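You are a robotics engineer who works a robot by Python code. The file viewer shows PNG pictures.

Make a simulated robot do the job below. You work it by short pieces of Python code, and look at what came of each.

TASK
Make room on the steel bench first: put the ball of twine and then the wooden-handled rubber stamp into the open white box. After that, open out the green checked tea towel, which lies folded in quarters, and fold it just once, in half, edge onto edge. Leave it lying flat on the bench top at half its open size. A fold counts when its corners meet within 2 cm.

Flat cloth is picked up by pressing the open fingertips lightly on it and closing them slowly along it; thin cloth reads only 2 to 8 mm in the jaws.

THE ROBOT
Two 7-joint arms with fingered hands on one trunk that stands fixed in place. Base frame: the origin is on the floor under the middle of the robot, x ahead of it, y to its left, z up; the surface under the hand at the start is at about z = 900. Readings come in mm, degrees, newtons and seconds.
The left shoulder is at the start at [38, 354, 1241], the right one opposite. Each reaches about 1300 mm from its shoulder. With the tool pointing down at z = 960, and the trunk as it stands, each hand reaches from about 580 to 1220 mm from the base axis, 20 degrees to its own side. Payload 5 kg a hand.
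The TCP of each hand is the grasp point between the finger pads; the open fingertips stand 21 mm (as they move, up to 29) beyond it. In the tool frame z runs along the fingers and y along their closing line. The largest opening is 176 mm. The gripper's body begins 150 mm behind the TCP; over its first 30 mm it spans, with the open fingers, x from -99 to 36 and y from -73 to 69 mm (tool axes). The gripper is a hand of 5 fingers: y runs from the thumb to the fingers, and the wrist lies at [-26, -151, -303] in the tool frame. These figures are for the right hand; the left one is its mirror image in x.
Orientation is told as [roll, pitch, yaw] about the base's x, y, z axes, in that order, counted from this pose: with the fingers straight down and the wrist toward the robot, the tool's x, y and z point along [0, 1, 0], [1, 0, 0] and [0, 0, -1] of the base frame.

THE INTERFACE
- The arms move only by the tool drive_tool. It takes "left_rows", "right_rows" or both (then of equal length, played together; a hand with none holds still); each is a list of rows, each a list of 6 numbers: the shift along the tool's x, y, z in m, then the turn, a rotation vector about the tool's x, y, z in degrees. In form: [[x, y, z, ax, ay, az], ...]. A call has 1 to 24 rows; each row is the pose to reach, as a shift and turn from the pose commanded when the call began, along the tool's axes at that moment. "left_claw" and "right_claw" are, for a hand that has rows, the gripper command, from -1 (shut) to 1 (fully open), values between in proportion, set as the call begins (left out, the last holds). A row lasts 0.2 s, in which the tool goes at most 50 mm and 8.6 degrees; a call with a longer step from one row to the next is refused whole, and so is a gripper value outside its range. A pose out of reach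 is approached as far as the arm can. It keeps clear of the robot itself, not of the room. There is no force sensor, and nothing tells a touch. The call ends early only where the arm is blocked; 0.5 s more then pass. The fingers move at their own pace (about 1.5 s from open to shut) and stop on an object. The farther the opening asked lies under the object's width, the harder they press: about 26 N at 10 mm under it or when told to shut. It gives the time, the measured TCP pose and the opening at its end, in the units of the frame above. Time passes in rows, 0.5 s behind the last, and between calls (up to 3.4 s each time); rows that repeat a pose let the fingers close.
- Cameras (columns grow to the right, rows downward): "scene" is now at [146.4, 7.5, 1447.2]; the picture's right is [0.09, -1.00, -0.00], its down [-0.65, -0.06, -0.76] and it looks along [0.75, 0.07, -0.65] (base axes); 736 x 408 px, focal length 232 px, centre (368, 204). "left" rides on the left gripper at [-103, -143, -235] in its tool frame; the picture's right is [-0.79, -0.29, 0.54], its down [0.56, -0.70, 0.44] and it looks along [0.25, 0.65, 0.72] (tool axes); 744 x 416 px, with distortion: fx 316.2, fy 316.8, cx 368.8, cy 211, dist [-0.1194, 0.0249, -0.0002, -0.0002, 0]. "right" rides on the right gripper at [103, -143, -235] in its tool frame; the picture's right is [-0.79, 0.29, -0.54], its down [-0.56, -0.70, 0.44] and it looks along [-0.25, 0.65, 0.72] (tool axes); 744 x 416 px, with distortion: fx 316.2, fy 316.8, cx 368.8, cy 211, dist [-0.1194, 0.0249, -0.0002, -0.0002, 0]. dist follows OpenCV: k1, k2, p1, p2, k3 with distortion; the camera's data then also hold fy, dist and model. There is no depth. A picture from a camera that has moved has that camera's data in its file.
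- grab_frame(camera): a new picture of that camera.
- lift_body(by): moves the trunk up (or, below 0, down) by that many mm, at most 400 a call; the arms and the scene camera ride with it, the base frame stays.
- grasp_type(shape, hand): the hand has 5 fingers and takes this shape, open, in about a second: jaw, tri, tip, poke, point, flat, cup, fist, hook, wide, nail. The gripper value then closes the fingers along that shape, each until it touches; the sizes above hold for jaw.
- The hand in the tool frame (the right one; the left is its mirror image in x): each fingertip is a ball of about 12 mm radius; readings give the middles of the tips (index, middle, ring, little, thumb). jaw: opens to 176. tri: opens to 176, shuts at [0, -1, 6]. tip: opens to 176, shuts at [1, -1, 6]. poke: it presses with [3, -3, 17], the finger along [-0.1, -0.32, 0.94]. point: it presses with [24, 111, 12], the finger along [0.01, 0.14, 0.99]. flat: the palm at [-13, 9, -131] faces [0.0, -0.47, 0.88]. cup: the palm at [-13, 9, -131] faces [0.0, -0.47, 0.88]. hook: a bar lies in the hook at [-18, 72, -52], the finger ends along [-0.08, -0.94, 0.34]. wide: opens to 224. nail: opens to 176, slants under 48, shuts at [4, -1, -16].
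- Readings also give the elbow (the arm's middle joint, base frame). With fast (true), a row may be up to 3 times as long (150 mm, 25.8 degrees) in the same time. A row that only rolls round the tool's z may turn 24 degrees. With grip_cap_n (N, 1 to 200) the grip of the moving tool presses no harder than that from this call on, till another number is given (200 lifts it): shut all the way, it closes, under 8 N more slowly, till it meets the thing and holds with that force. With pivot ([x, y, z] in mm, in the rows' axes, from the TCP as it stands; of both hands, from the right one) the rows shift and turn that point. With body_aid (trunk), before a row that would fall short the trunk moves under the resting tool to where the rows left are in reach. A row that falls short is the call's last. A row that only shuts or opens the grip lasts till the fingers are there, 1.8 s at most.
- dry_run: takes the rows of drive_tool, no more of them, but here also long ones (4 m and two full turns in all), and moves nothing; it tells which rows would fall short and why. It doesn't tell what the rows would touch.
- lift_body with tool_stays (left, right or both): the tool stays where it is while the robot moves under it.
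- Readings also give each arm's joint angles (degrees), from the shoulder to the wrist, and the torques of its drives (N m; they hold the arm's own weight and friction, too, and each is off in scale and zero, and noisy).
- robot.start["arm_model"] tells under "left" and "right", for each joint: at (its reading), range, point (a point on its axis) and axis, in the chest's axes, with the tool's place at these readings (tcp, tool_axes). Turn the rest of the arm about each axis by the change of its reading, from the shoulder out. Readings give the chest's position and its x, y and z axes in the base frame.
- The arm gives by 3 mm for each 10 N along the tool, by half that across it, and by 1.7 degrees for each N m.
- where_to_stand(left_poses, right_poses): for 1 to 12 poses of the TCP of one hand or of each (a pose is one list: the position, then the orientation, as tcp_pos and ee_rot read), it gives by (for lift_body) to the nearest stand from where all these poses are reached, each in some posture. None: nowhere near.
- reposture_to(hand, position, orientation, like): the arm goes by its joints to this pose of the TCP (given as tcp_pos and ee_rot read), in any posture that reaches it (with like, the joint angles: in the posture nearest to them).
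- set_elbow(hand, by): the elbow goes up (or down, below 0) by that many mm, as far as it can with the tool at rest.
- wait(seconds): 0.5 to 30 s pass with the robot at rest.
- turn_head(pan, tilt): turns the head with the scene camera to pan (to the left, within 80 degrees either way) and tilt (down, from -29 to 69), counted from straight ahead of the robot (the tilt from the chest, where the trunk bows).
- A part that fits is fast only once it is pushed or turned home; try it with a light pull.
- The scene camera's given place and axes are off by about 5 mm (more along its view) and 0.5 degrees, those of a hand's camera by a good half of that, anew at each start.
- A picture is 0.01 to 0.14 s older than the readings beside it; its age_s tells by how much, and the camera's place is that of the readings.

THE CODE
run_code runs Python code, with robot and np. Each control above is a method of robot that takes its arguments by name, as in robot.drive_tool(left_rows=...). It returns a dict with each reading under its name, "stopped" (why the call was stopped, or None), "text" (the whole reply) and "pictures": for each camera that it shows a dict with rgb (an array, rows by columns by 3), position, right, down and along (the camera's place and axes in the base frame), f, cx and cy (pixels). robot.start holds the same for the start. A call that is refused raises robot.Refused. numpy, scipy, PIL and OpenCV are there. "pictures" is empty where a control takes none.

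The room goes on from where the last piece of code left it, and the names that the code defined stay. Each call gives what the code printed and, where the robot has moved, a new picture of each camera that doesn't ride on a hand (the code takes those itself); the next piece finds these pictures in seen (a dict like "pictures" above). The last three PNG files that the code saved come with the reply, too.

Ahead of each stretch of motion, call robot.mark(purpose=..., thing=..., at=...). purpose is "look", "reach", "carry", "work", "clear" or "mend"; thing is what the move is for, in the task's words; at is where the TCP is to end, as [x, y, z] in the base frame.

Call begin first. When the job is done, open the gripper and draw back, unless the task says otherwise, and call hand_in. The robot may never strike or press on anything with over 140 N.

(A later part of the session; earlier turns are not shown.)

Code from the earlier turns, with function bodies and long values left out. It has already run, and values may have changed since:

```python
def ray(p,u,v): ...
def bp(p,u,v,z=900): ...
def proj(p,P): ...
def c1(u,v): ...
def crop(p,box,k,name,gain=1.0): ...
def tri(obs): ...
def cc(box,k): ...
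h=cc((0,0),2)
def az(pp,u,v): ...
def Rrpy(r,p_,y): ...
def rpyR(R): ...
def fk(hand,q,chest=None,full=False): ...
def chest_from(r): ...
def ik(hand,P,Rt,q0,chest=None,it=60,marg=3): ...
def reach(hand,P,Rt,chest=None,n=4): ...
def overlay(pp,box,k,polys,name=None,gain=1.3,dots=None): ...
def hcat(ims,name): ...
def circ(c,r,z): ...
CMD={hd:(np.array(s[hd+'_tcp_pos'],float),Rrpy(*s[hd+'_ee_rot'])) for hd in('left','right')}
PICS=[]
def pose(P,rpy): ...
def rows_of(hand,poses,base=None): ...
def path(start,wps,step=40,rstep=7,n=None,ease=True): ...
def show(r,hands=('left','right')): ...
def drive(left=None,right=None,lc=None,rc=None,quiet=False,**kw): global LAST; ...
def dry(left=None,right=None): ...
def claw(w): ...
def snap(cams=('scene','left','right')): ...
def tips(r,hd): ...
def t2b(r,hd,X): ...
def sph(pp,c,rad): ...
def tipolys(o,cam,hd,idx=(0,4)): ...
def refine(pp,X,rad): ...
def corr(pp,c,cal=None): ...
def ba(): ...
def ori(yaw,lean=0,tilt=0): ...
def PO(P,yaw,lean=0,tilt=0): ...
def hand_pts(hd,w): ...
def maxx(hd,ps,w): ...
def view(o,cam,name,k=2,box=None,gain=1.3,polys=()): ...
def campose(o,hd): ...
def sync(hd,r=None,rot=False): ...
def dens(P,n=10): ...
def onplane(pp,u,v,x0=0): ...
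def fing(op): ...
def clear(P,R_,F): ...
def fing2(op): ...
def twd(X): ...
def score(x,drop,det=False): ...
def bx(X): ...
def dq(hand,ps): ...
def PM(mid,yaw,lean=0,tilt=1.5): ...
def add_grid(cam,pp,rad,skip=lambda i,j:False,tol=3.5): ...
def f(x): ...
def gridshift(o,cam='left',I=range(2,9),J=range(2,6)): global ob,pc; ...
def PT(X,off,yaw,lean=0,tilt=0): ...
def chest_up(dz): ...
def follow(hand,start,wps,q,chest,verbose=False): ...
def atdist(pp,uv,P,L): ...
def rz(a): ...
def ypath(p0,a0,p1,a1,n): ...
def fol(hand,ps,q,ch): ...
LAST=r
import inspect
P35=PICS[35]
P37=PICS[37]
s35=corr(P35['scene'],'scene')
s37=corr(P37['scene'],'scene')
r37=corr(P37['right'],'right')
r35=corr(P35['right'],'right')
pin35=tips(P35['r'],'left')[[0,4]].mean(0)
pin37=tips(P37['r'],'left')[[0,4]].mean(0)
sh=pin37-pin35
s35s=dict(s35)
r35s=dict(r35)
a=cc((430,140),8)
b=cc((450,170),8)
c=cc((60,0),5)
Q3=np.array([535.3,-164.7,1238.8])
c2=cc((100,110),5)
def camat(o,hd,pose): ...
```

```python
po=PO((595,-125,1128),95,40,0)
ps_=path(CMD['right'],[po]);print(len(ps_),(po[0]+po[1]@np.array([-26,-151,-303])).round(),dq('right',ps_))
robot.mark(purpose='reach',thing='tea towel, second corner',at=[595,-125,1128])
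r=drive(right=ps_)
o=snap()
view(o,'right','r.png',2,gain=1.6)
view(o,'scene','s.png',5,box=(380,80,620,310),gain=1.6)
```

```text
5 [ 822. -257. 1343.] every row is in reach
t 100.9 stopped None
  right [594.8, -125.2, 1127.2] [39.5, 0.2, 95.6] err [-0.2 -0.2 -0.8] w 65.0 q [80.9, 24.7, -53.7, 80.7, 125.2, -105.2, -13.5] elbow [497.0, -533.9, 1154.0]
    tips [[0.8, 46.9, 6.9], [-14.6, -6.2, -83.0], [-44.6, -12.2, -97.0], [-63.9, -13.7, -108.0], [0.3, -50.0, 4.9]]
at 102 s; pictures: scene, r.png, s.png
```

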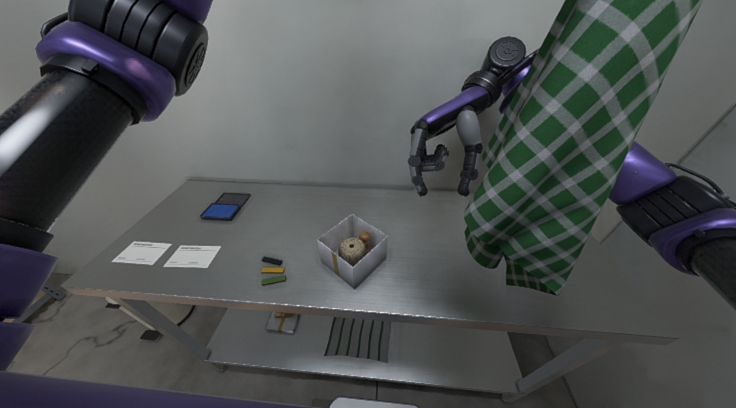

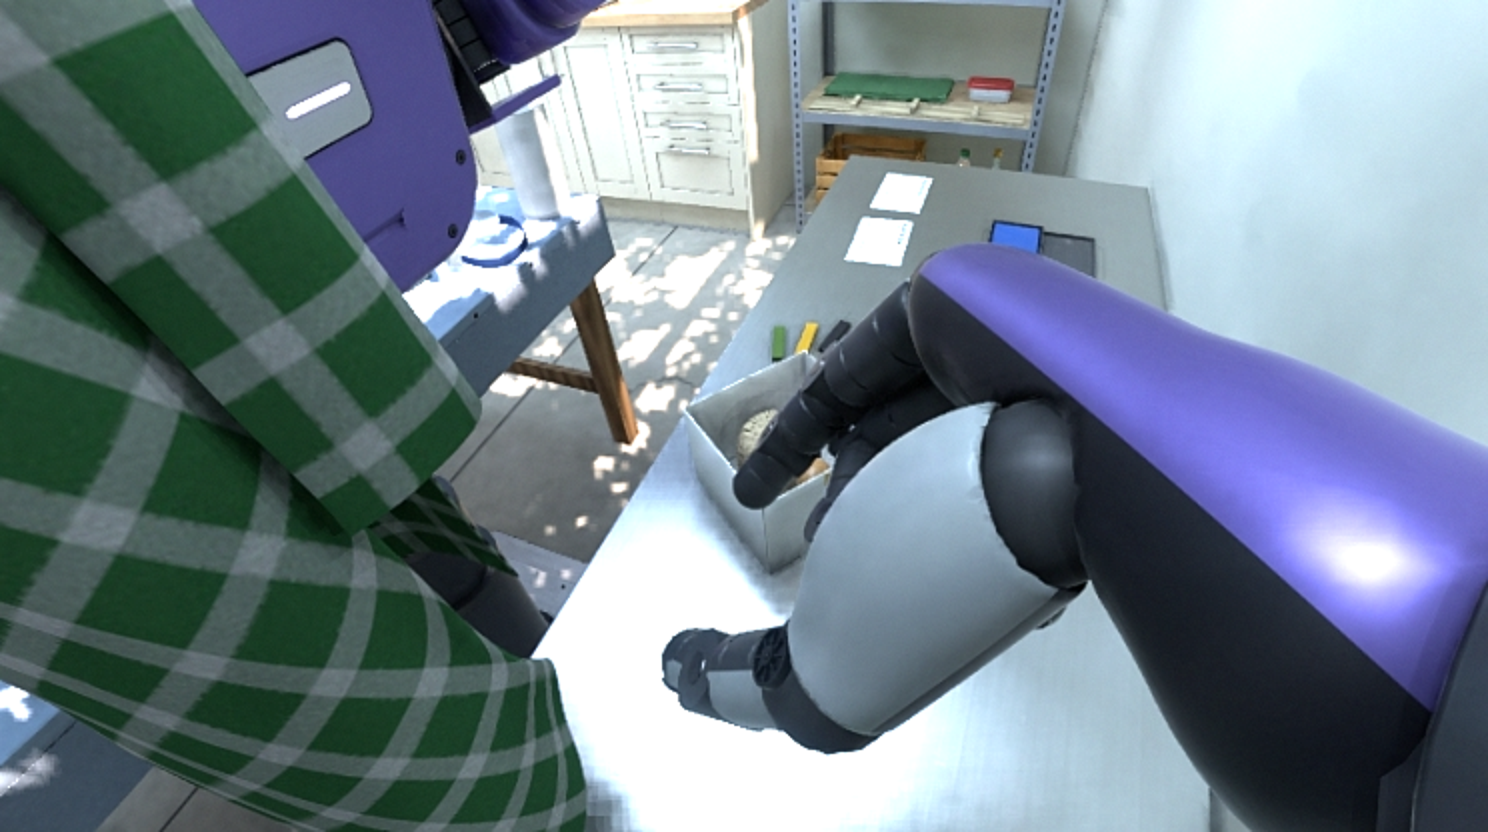

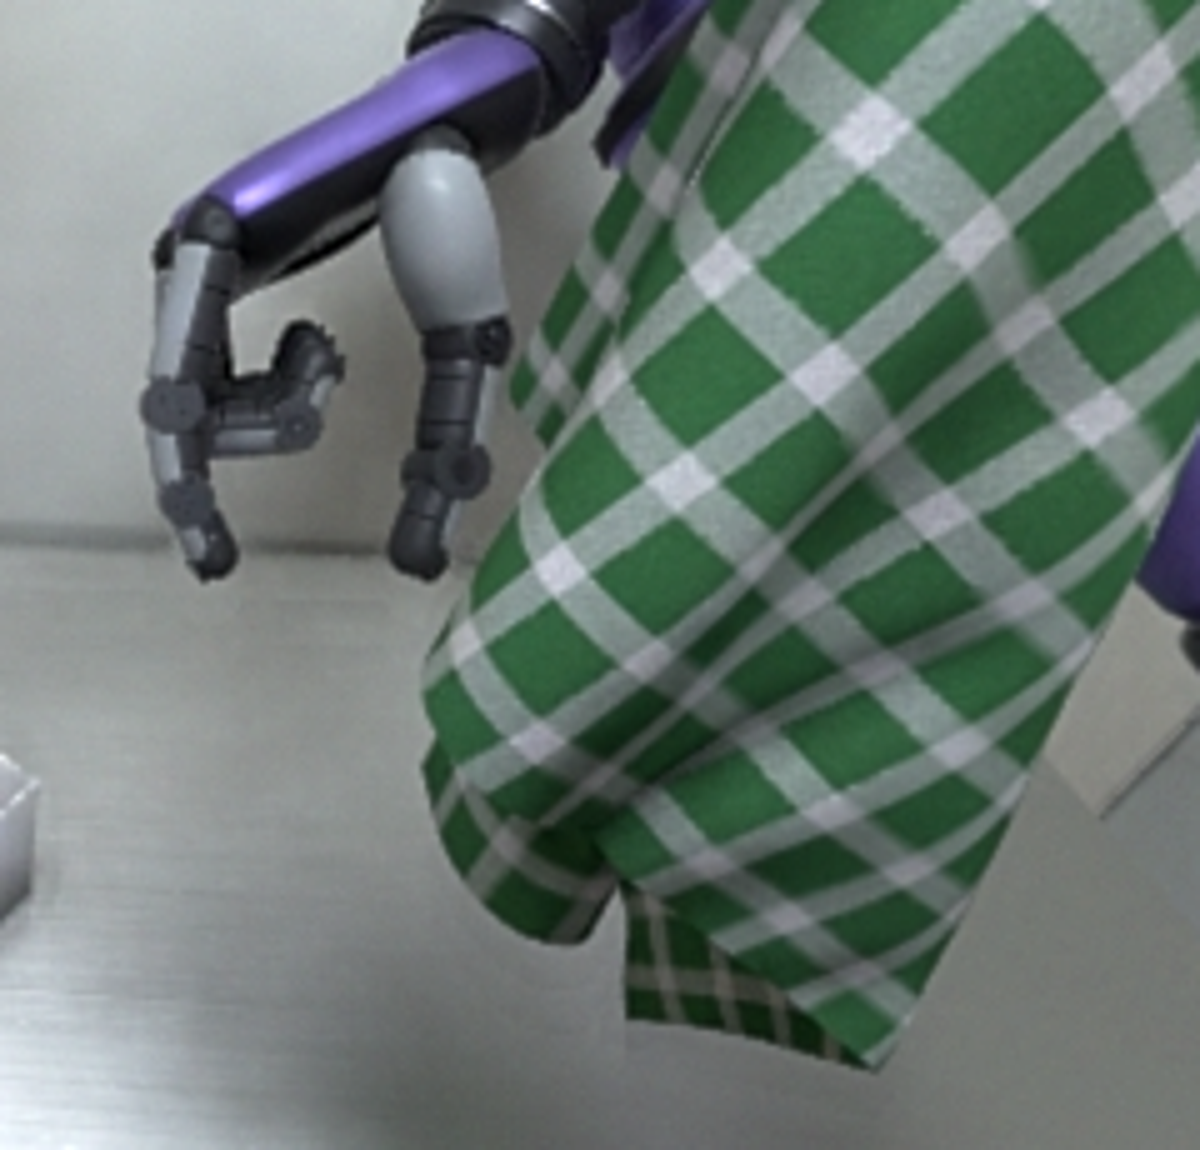

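```python
P38=o
view(P38,'right','r.png',7,box=(120,200,320,416),gain=2.8)
r38=corr(P38['right'],'right');s38=corr(P38['scene'],'scene')
print('Q3',tri([(r38,*h(481,413)),(r37,*h(473,230))]),tri([(r38,*h(481,413)),(s38,*cc((380,80),5)(511,395))]))
for nm,uv in [('pt',(550,660)),('dark',(518,575))]:
    for nm2,uv2 in [('lowleft',(421,765)),('leftflute',(421,690))]:
        X,e=tri([(r38,*h(*uv)),(s38,*cc((380,80),5)(*uv2))]);print(nm,nm2,X.round(),e,np.linalg.norm(X-pin37).round())
    for nm2,uv2 in [('r37 sliver end',(510,490)),('r37 far',(562,640)),('r37',(520,530))]:
        X,e=tri([(r38,*h(*uv)),(r37,*h(*uv2))]);print(nm,nm2,X.round(),e,np.linalg.norm(X-pin37).round())
```

```text
Q3 (array([ 540.4, -168.9, 1244.1]), [0.8, 0.8]) (array([ 534.5, -164.9, 1239.5]), [0.4, 0.4])
pt lowleft [ 510. -177. 1066.] [5.3, 5.3] 602.0
pt leftflute [ 527. -179. 1094.] [10.7, 10.7] 576.0
pt r37 sliver end [ 517. -187. 1087.] [1.6, 1.6] 582.0
pt r37 far [ 493. -188.  969.] [43.0, 43.0] 698.0
pt r37 [ 490. -171. 1023.] [5.5, 5.5] 645.0
dark lowleft [ 482. -157. 1098.] [0.4, 0.4] 570.0
dark leftflute [ 501. -161. 1120.] [5.1, 5.1] 549.0
dark r37 sliver end [ 471. -146. 1049.] [19.1, 19.1] 620.0
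dark r37 far [ 635. -289. 1279.] [59.4, 59.4] 434.0
dark r37 [ 467. -150. 1027.] [31.3, 31.3] 641.0
at 102 s; pictures: r.png
```

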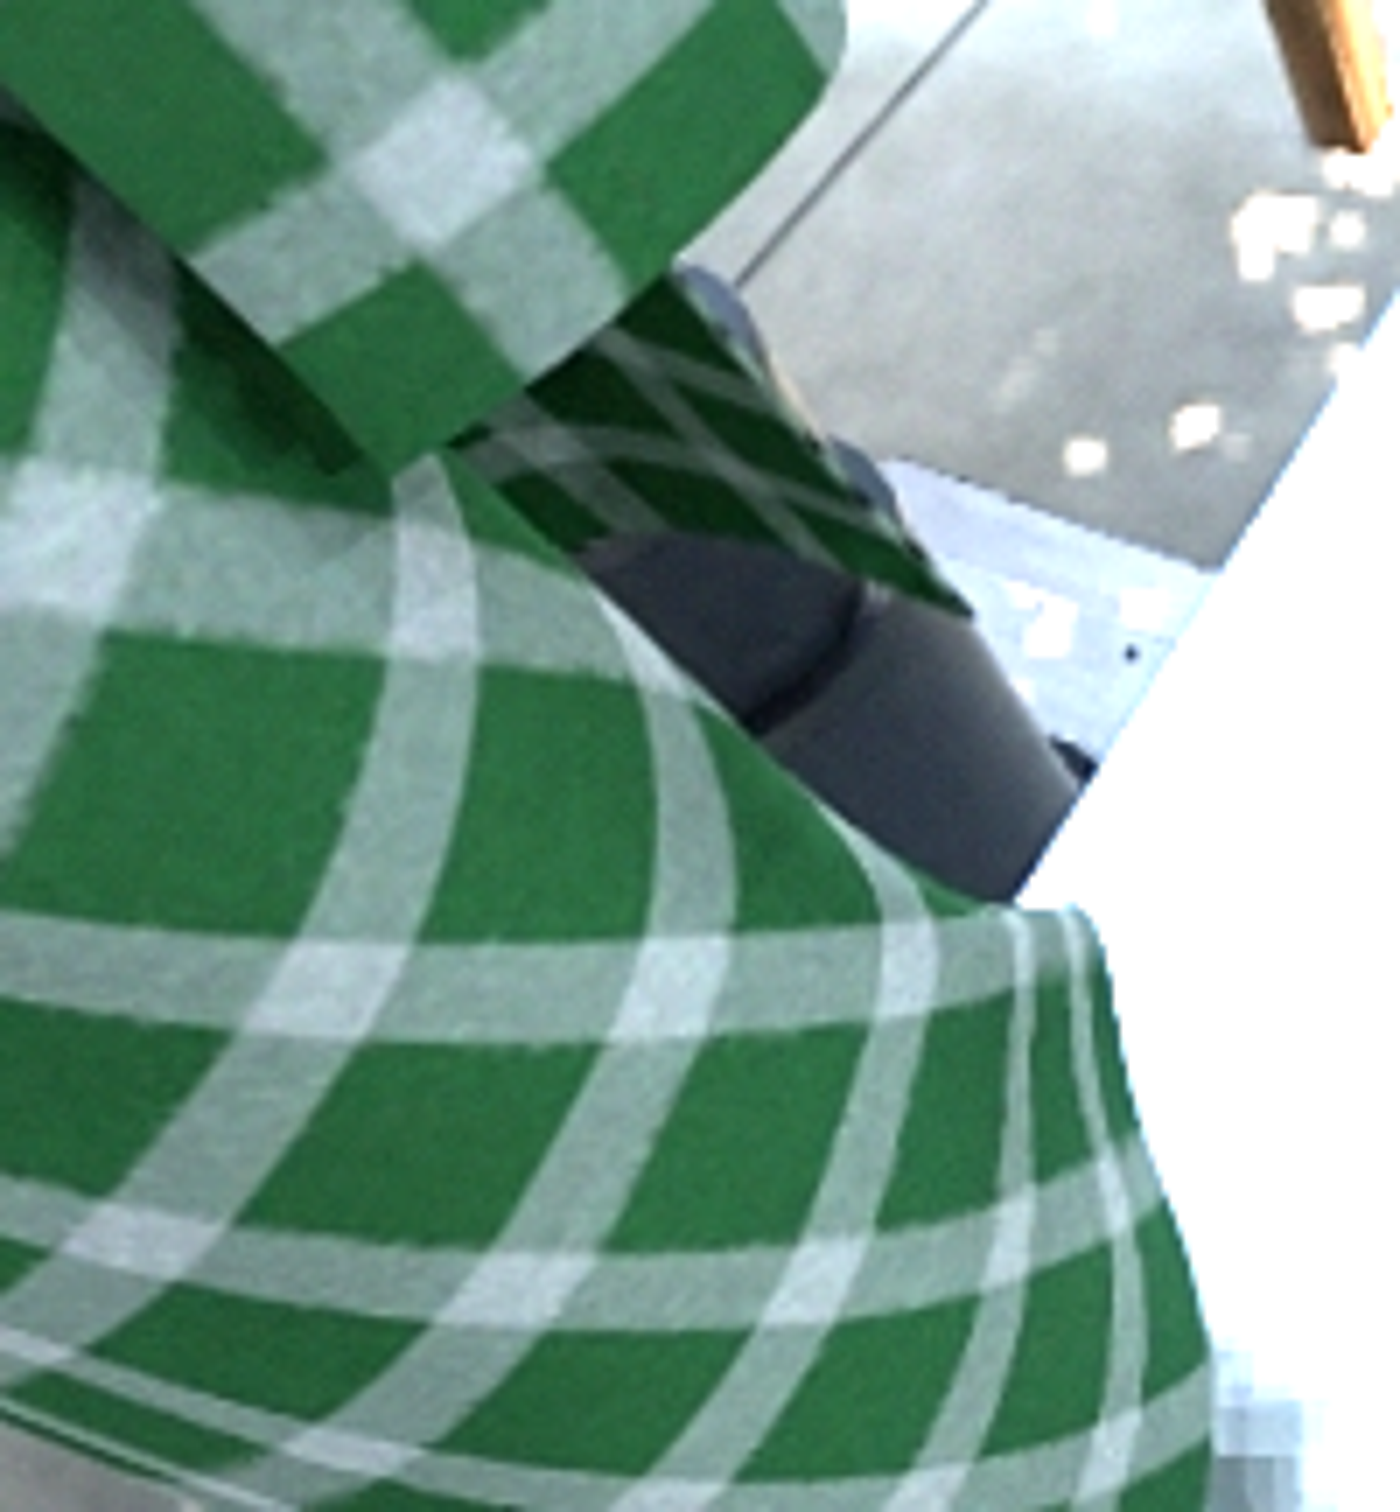

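```python
view(P38,'scene','s.png',14,box=(450,205,520,280),gain=2.0)
view(P38,'right','r.png',16,box=(175,230,270,300),gain=4.0)
cr=cc((120,200),7);cs=cc((380,80),5)
for nm,u,v in [('Q1',(970,615),(421,765)),('s1',(822,565),(440,818)),('s2',(655,535),(478,893)),('x1',(760,470),(462,778)),('x2',(590,440),(510,845))]:
    X,e=tri([(r38,*cr(*u)),(s38,*cs(*v))]);print(nm,X.round(1),e,np.linalg.norm(X-pin37).round())
# crossings on the far flute, from the two right-camera views
A=[((265,420),(20,540)),]
print(r38['position'])
```

```text
Q1 [ 482.1 -157.1 1098. ] [0.1, 0.1] 570.0
s1 [ 454.1 -158.1 1098. ] [0.1, 0.1] 570.0
s2 [ 421.  -163.6 1095.8] [1.1, 1.1] 573.0
x1 [ 453.6 -158.4 1122.4] [1.2, 1.2] 545.0
x2 [ 422.7 -165.3 1122.8] [3.1, 3.1] 546.0
[ 676.3 -261.7 1371.7]
at 102 s; pictures: s.png, r.png
```

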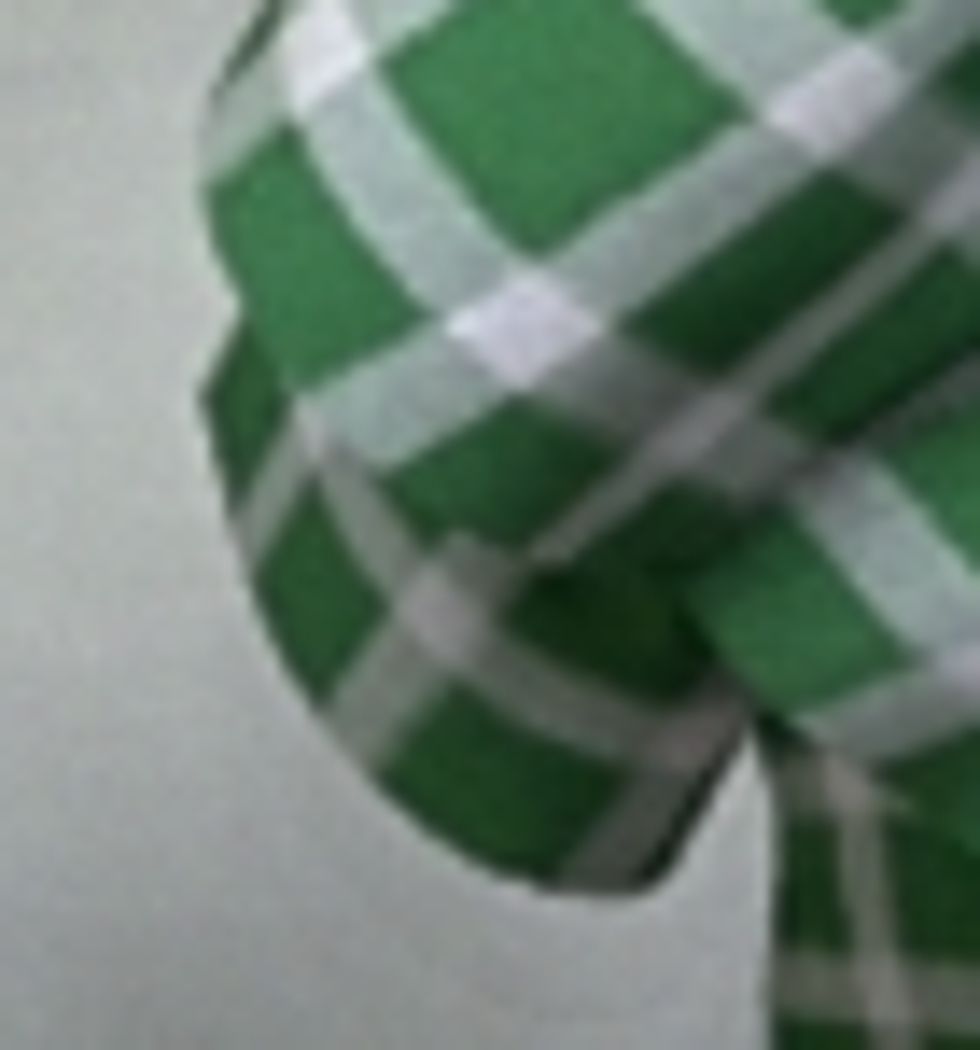

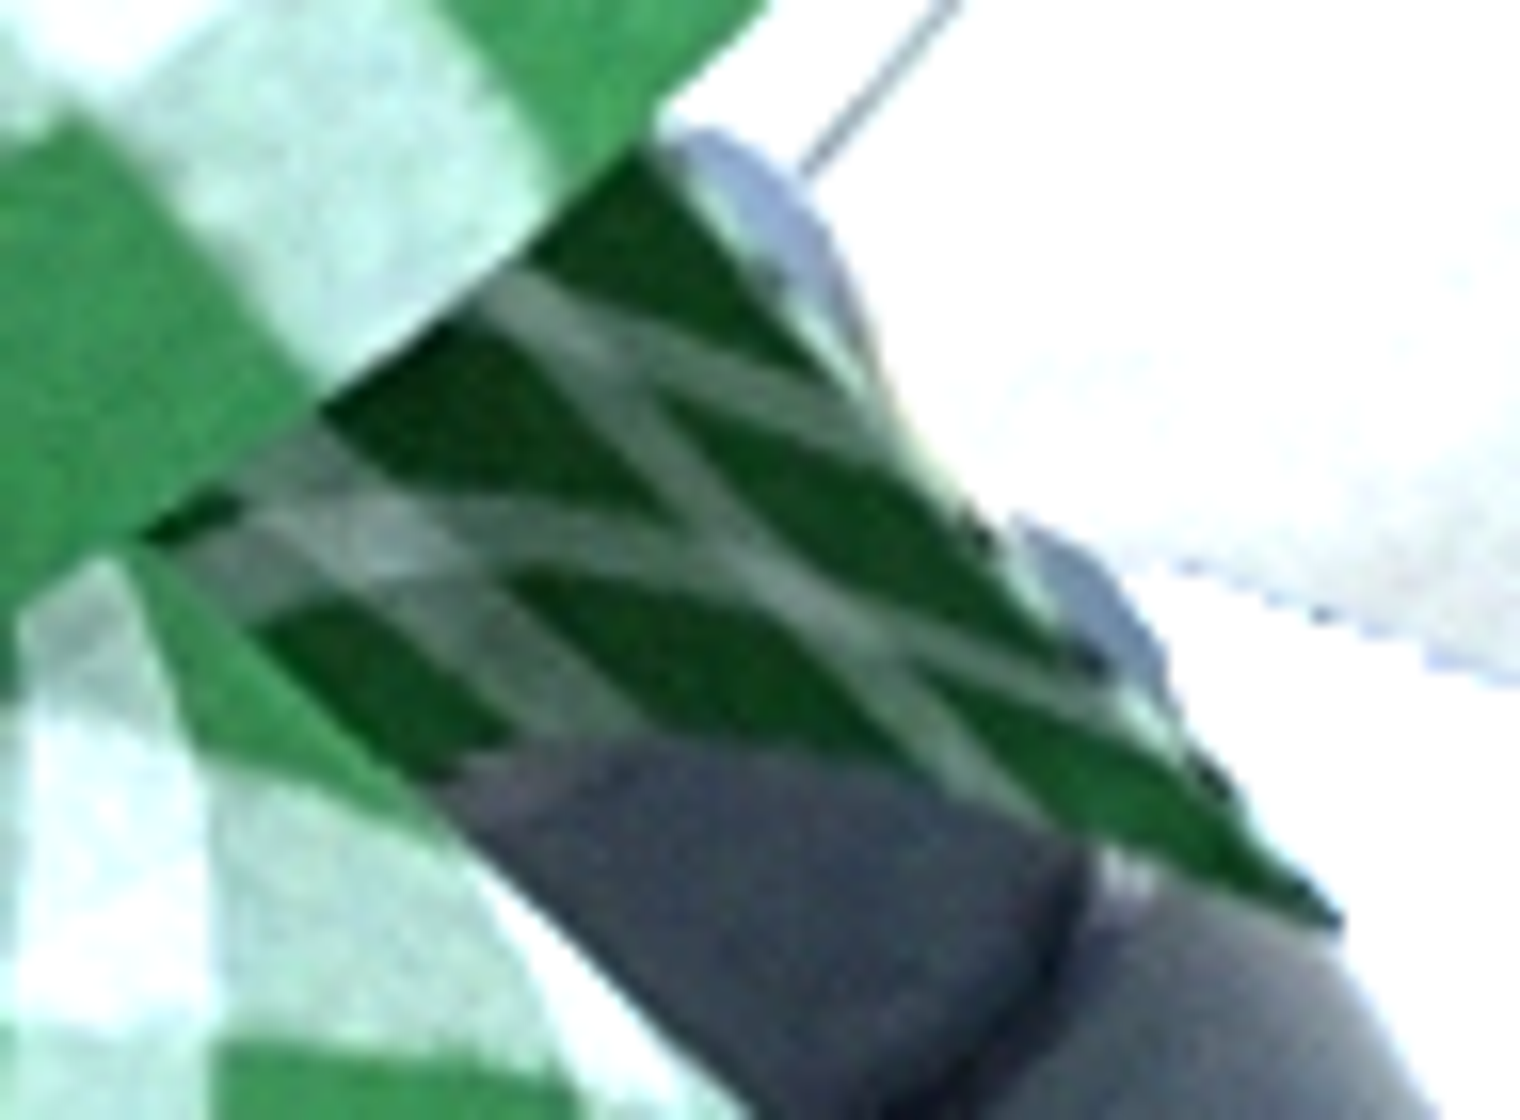

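```python
A37=dict(A=(125,70),B=(355,200),B2=(510,320),C=(255,420),D=(490,500),E=(635,545),E2=(738,610),F=(125,605),G=(375,690),H=(575,740),I=(720,770),I2=(800,790),J=(255,835),K=(470,900),L=(650,945),M=(785,965),N=(870,965))
A38=dict(a=(85,540),b=(435,585),b2=(650,660),c=(320,995),d=(680,995),e=(905,950),f=(1020,945),g=(1080,935),h=(140,1230),i=(515,1290),j=(815,1280),k=(1010,1235),l=(1110,1190))
for k1,u in A38.items():
    out=[]
    for k2,v in A37.items():
        X,e=tri([(r38,*cr(*u)),(r37,*c2(*v))])
        if e[0]<3 and 480<X[0]<580: out.append((k2,X.round().tolist(),e[0]))
    print(k1,out)
print('Q3 corner',tri([(r38,*cr(390,485)),(r37,*c2(485,212))]))
print(LAST['right_fingertips'])
```

```text
a [('B', [526.0, -236.0, 1256.0], 0.2)]
b [('B2', [524.0, -220.0, 1222.0], 1.8)]
b2 []
c [('D', [534.0, -251.0, 1213.0], 1.2)]
d [('E', [541.0, -234.0, 1185.0], 0.4), ('H', [488.0, -223.0, 1109.0], 1.8)]
e [('E2', [536.0, -214.0, 1145.0], 1.3)]
f [('I', [483.0, -183.0, 1038.0], 1.2)]
g []
h [('B2', [573.0, -269.0, 1262.0], 2.2), ('D', [554.0, -270.0, 1235.0], 1.7), ('G', [516.0, -272.0, 1193.0], 1.2)]
i [('E', [566.0, -262.0, 1217.0], 0.5), ('H', [534.0, -261.0, 1168.0], 1.1), ('K', [486.0, -262.0, 1105.0], 2.0)]
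j [('E2', [569.0, -250.0, 1190.0], 2.0), ('I', [544.0, -247.0, 1140.0], 0.8), ('L', [493.0, -241.0, 1053.0], 0.1)]
k [('I2', [545.0, -231.0, 1110.0], 0.0)]
l [('M', [484.0, -200.0, 964.0], 1.5)]
Q3 corner (array([ 530.4, -219.3, 1241.2]), [0.1, 0.1])
[[0.8, 46.9, 6.9], [-14.6, -6.2, -83.0], [-44.6, -12.2, -97.0], [-63.9, -13.7, -108.0], [0.3, -50.0, 4.9]]
at 102 s; pictures: none, as the robot has not moved
```

```python
sync('right')
G=np.array([464,-158,1116.])
for a_ in [(110,62,0),(108,68,0),(105,60,-5)]:
    g=PM(G,*a_);pre=(g[0]-g[1][:,2]*62,g[1])
    ps_=path(CMD['right'],[pre,g],step=28,rstep=6)
    W=[(P+R_@np.array([-26,-151,-303])) for P,R_ in ps_]
    print(a_,len(ps_),'pre',pre[0].round(),'wrist max x',np.round(max(w[0] for w in W)),W[-1].round(),dq('right',ps_))
    for nm,X in [('thumb ball',(0,-35,5)),('thumbIP',(0,-58,-25)),('thumbMCP',(10,-78,-75)),('thenar',(10,-95,-130)),('idx knuckle',(30,72,-45))]:
        print('    ',nm,(g[0]+g[1]@np.array(X)).round())
print([ (j['range']) for j in robot.start['arm_model']['right']['joints']] if 'joints' in robot.start['arm_model']['right'] else robot.start['arm_model']['right'])
```

```text
(110, 62, 0) 9 pre [ 520. -137. 1148.] wrist max x 857.0 [ 783. -202. 1238.] every row is in reach
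     thumb ball [ 477. -190. 1117.]
     thumbIP [ 510. -203. 1131.]
     thumbMCP [ 553. -208. 1163.]
     thenar [ 605. -207. 1189.]
     idx knuckle [ 468.  -79. 1167.]
(108, 68, 0) 10 pre [ 524. -138. 1142.] wrist max x 871.0 [ 792. -210. 1208.] every row is in reach
     thumb ball [ 476. -190. 1116.]
     thumbIP [ 509. -204. 1128.]
     thumbMCP [ 556. -210. 1156.]
     thenar [ 610. -210. 1176.]
     idx knuckle [ 476.  -78. 1163.]
(105, 60, -5) 8 pre [ 520. -139. 1150.] wrist max x 842.0 [ 771. -219. 1261.] every row is in reach
     thumb ball [ 474. -191. 1120.]
     thumbIP [ 505. -205. 1137.]
     thumbMCP [ 546. -212. 1172.]
     thenar [ 596. -213. 1201.]
     idx knuckle [ 472.  -76. 1161.]
{'at': [42.12, 123.88, -16.0, 130.61, 109.33, -57.82, 30.06], 'range': [[-66.0, 170.0], [-23.0, 147.0], [-147.0, 147.0], [2.0, 144.0], [-164.0, 164.0], [-115.0, 115.0], [-172.0, 172.0]], 'point': [[2.2, -268.3, -0.6], [2.2, -354.1, -0.6], [-54.6, -478.4, 60.6], [-155.7, -774.2, 221.1], [-13.1, -738.5, 259.5], [268.9, -605.8, 292.2], [306.1, -605.6, 251.7]], 'axis': [[0.0, -1.0, 0.0], [-0.7321, 0.0, -0.6812], [-0.3797, -0.8302, 0.4081], [-0.3419, 0.5359, 0.772], [0.8998, 0.4237, 0.1043], [0.369, -0.8665, 0.3362], [0.6763, 0.0022, -0.7367]], 'slides': [False, False, False, False, False, False, False], 'tcp': [448.2, -578.6, 5.6], 'tool_axes': [[-0.0001, 1.0, 0.0029], [0.9953, -0.0002, 0.0967], [0.0967, 0.0029, -0.9953]]}
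at 102 s; pictures: scene
```

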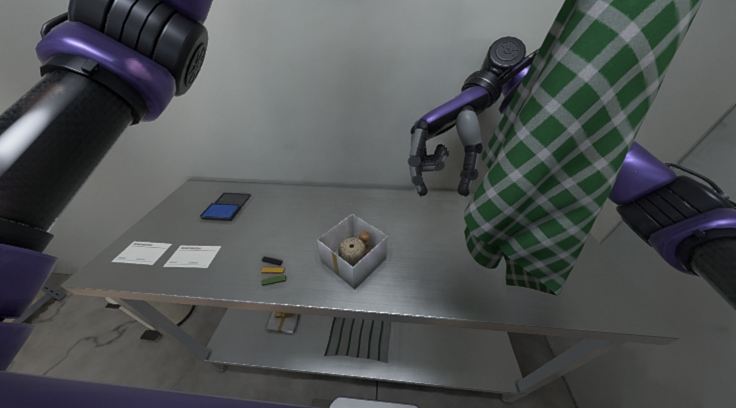

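```python
g=PM(G,110,62,0)
ps_=path(CMD['right'],[PO((535,-132,1136),103,50,0),PO((500,-146,1131),108,58,0),g],step=26,rstep=6)
W=[(P+R_@np.array([-26,-151,-303])) for P,R_ in ps_];print(len(ps_),max(w[0] for w in W))
print([ (P+R_@np.array([0,-35,5])).round().tolist() for P,R_ in ps_])
assert max(w[0] for w in W)<836
robot.mark(purpose='reach',thing='tea towel, second corner',at=[float(x) for x in g[0].round()])
r=drive(right=ps_,rc=claw(46))
o=snap()
view(o,'right','r.png',5,box=(200,140,460,400),gain=2.2)
view(o,'scene','s.png',8,box=(410,170,560,300),gain=1.8)
print(tips(o['r'],'right')[[0,4]])
```

```text
7 819.6393845983731
[[583.0, -161.0, 1127.0], [562.0, -163.0, 1131.0], [541.0, -167.0, 1133.0], [523.0, -173.0, 1132.0], [505.0, -181.0, 1128.0], [485.0, -188.0, 1120.0], [477.0, -190.0, 1117.0]]
t 104.3 stopped None
  right [469.1, -156.0, 1119.2] [61.7, -0.1, 110.0] err [ 0.1 -0.3  0.3] w 46.8 q [75.1, 25.6, -60.7, 88.0, 143.1, -110.3, -5.3] elbow [481.2, -538.3, 1108.2]
    tips [[0.2, 36.3, 7.4], [-15.6, -7.0, -84.1], [-42.9, -12.1, -96.1], [-63.1, -14.4, -108.1], [-0.3, -37.4, 4.5]]
[[ 450.5 -124.1 1115.9]
 [ 478.3 -192.4 1116.7]]
at 106 s; pictures: scene, r.png, s.png
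```

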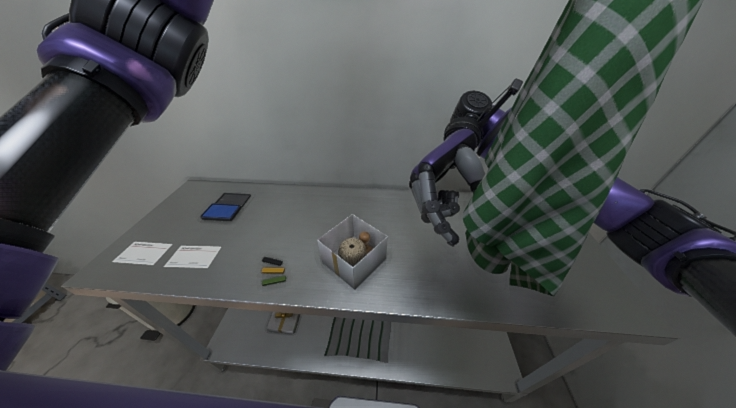

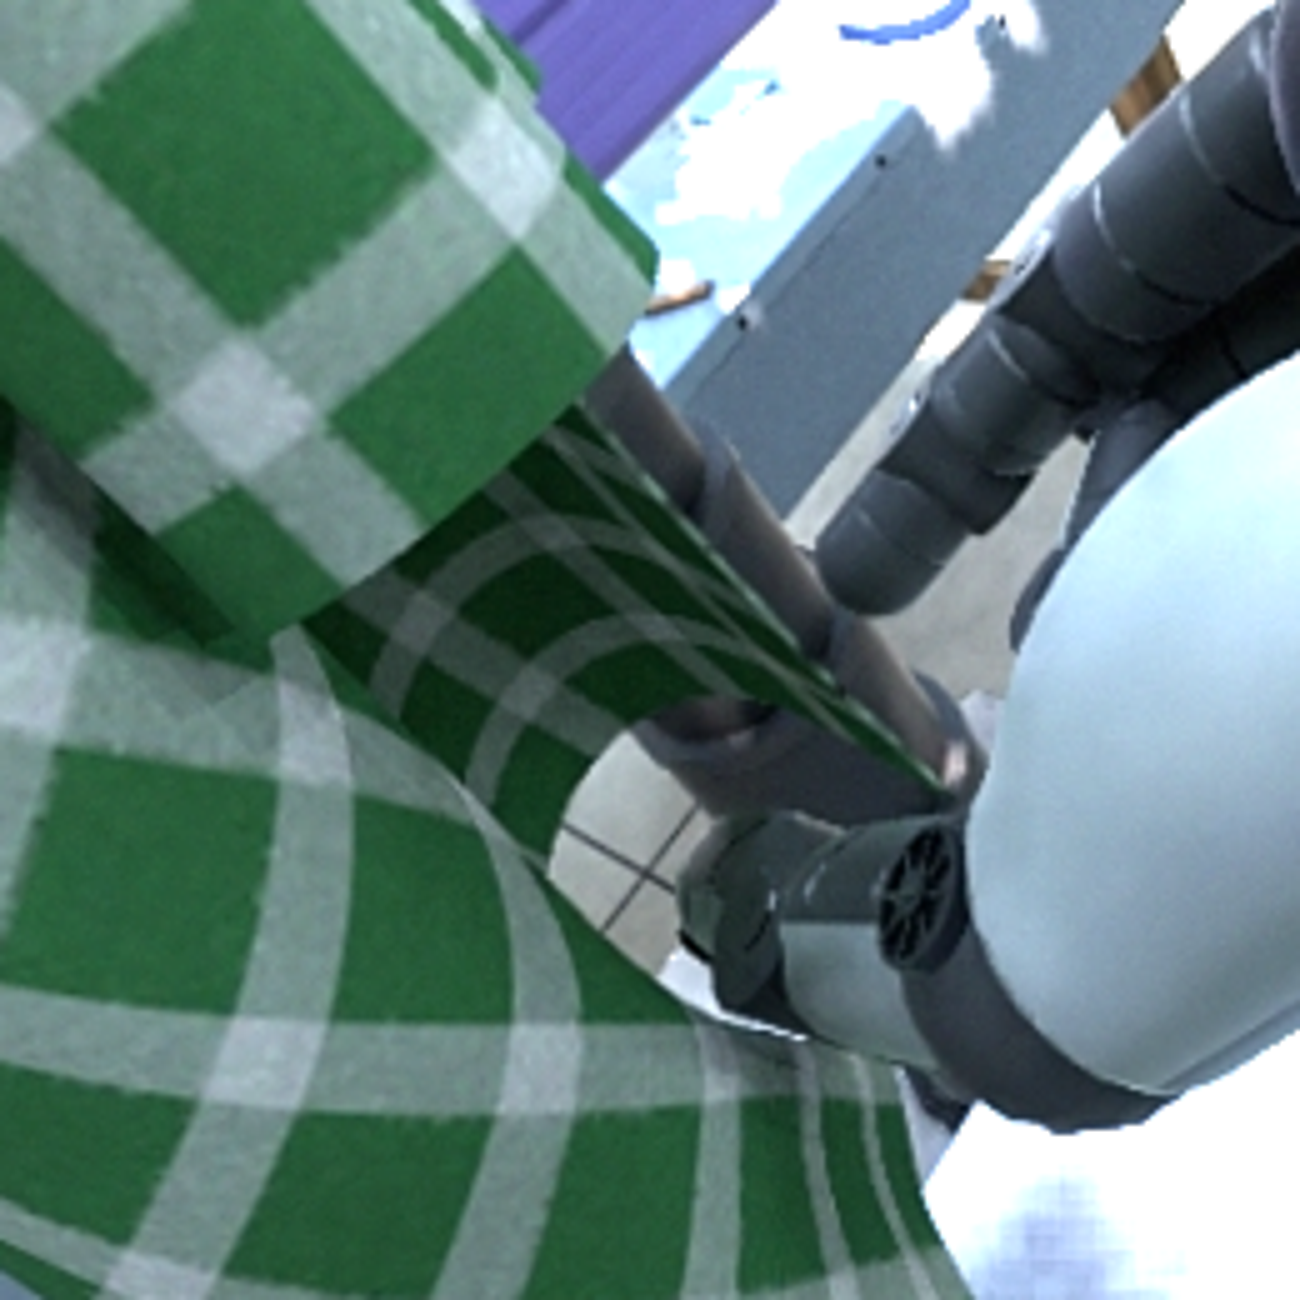

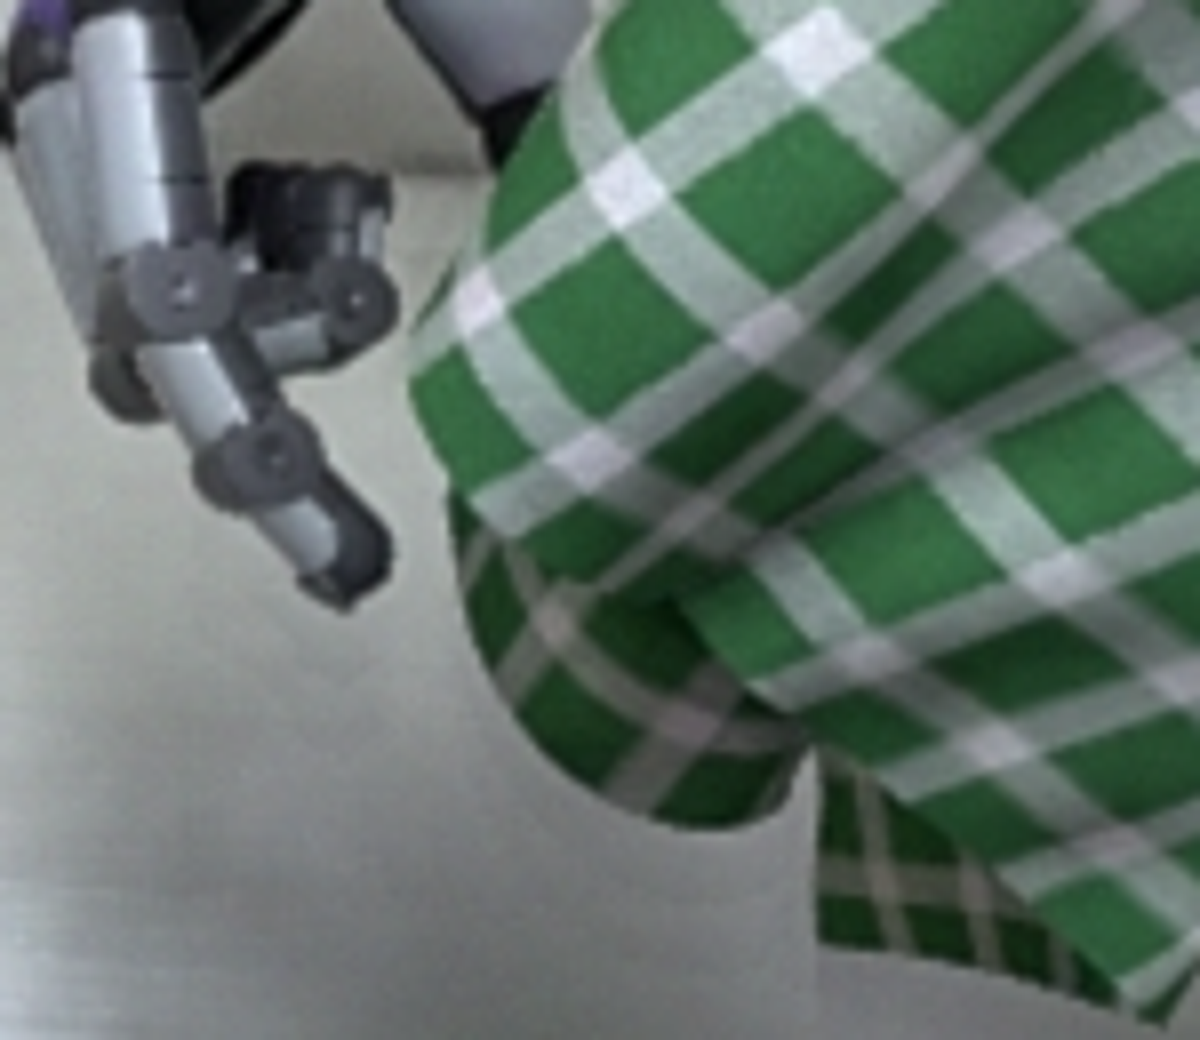

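```python
P39=o;r39=corr(o['right'],'right');s39=corr(o['scene'],'scene')
cr=cc((200,140),5);cs=cc((410,170),8)
for nm,u,v in [('Q1',(945,790),(447,505)),('s1',(835,722),(462,585)),('s2',(740,698),(507,700)),('x2',(660,630),(555,625)),('s3',(612,748),(632,805)),('x3',(530,697),(695,725))]:
    X,e=tri([(r39,*cr(*u)),(s39,*cs(*v))]);print(nm,X.round(1),e,np.linalg.norm(X-pin37).round())
print('at z1098',bp(r39,*cr(945,790),1098))
pol=[(np.array([G]),'red'),(np.array([[482,-157,1098.]]),'yellow')]+tipolys(o,'right','right',[0,4])
view(o,'right','r.png',12,box=(300,220,410,340),gain=3,polys=pol)
view(o,'scene','s.png',16,box=(440,215,510,280),gain=2.2,polys=[(np.array([G]),'red'),(np.array([[482,-157,1098.]]),'yellow')])
```

```text
Q1 [ 483.5 -159.6 1098.6] [1.6, 1.6] 569.0
s1 [ 454.  -156.  1101.3] [1.2, 1.2] 566.0
s2 [ 423.4 -158.7 1097.4] [2.6, 2.6] 571.0
x2 [ 423.  -161.8 1125.1] [2.0, 2.0] 544.0
s3 [ 398.  -179.7 1095.3] [2.8, 2.8] 574.0
x3 [ 399.9 -184.9 1122.5] [2.4, 2.4] 547.0
at z1098 [ 483.7 -157.9 1098. ]
at 106 s; pictures: r.png, s.png
```

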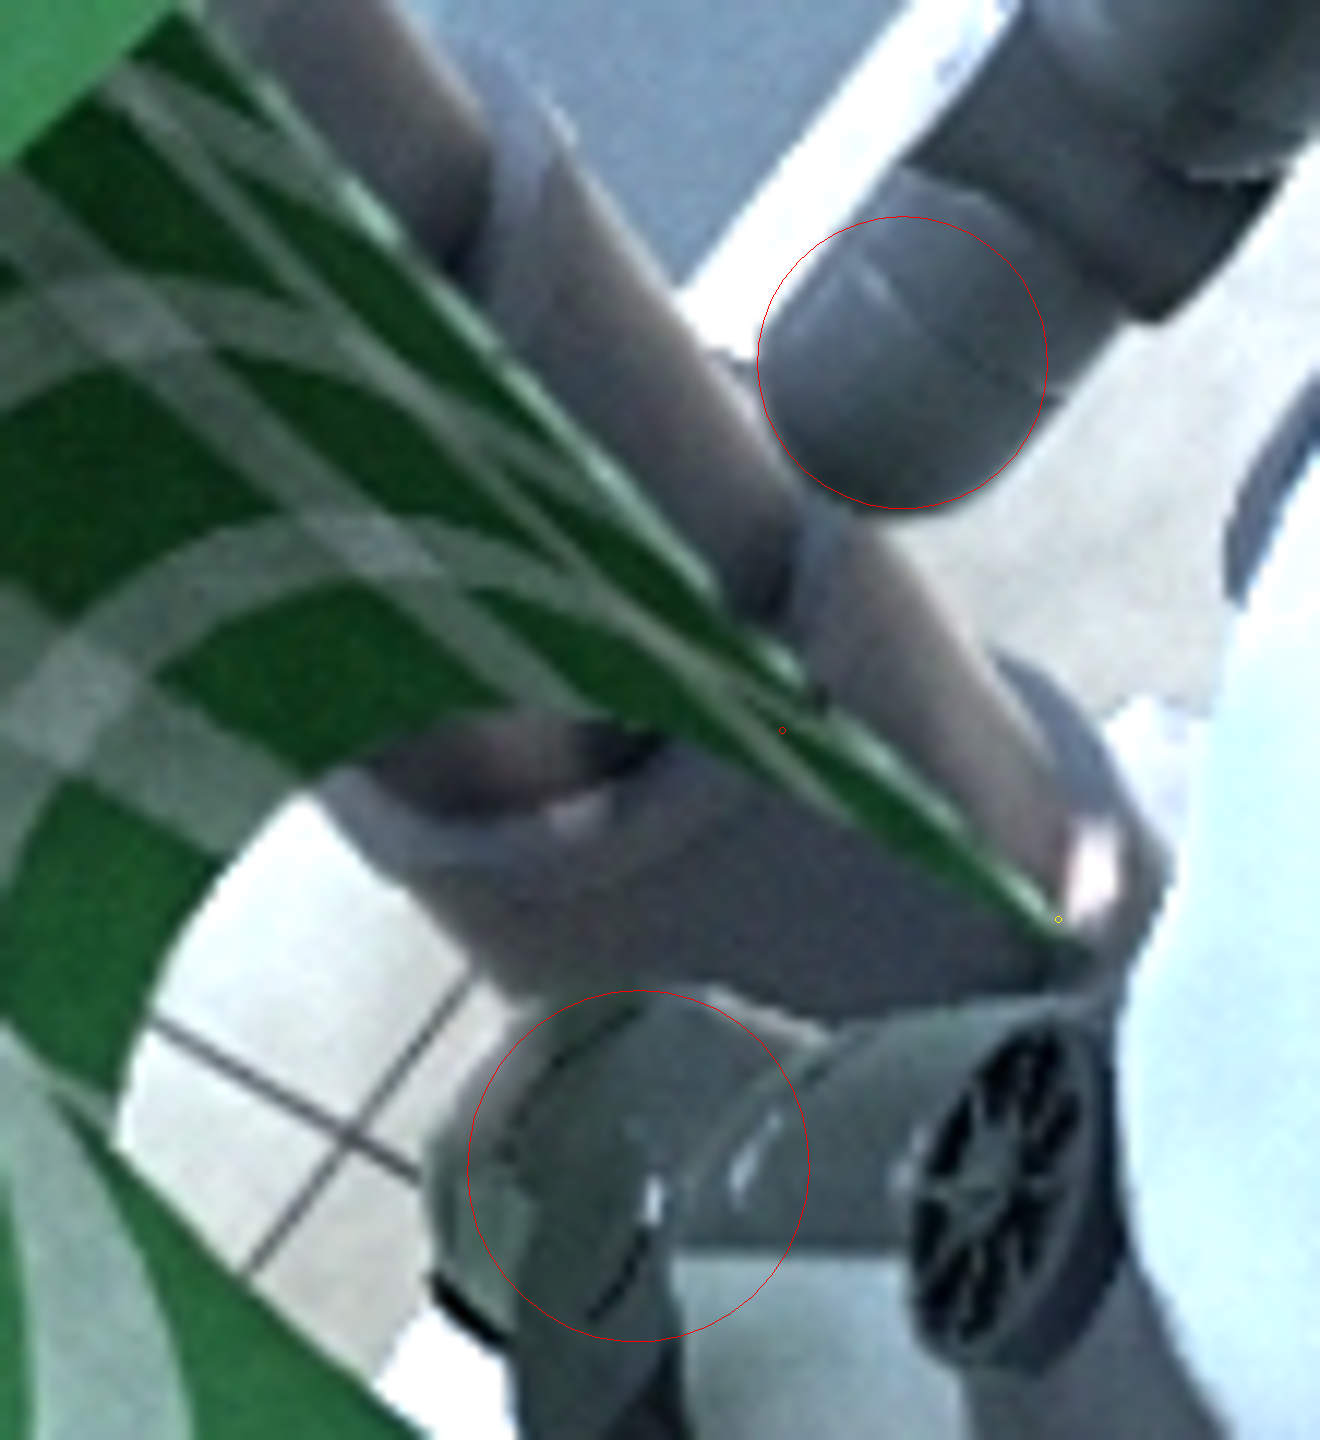

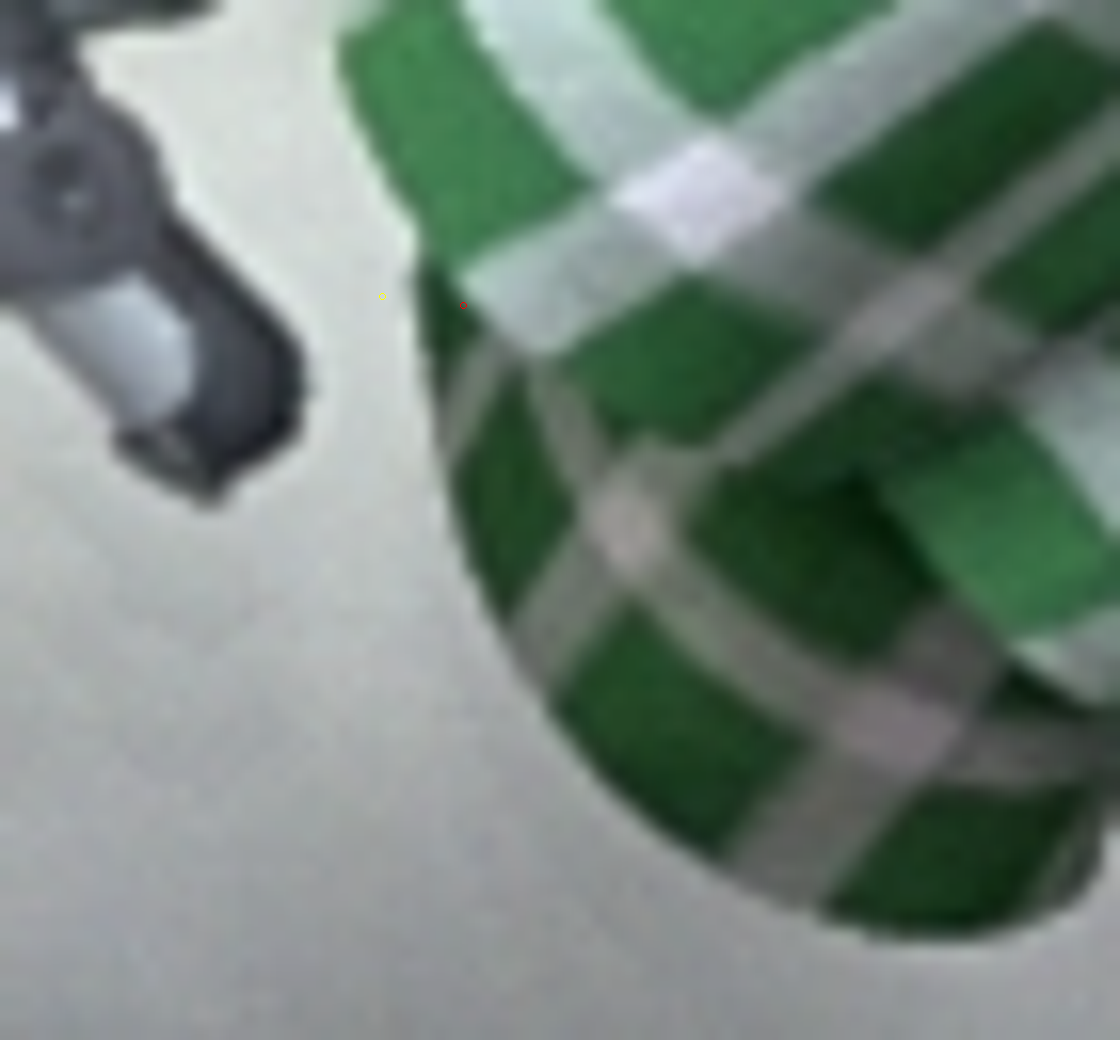

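```python
r=drive(right=[CMD['right']],rc=-1,grip_cap_n=13)
o=snap();show(o['r'],('right',))
view(o,'right','r.png',7,box=(260,190,440,360),gain=2.6)
view(o,'scene','s.png',10,box=(420,190,540,290),gain=2.0)
```

```text
t 108.4 stopped None
  right [469.2, -156.0, 1119.0] [61.6, -0.1, 110.0] err [ 0.2 -0.3  0.1] w 0.2 q [75.1, 25.6, -60.7, 88.0, 143.1, -110.3, -5.3] elbow [482.0, -539.3, 1108.3]
    tips [[1.9, 8.6, 7.9], [-15.2, -5.7, -84.3], [-42.4, -11.9, -97.3], [-64.0, -14.3, -108.5], [0.2, -15.9, 6.0]]
t 108.4 stopped None
  right [469.2, -156.0, 1119.0] [61.6, -0.1, 110.0] err [ 0.2 -0.3  0.1] w 0.2 q [75.1, 25.6, -60.7, 88.0, 143.1, -110.3, -5.3] elbow [482.0, -539.3, 1108.3]
    tips [[1.9, 8.6, 7.9], [-15.2, -5.7, -84.3], [-42.4, -11.9, -97.3], [-64.0, -14.3, -108.5], [0.2, -15.9, 6.0]]
at 110 s; pictures: scene, r.png, s.png
```

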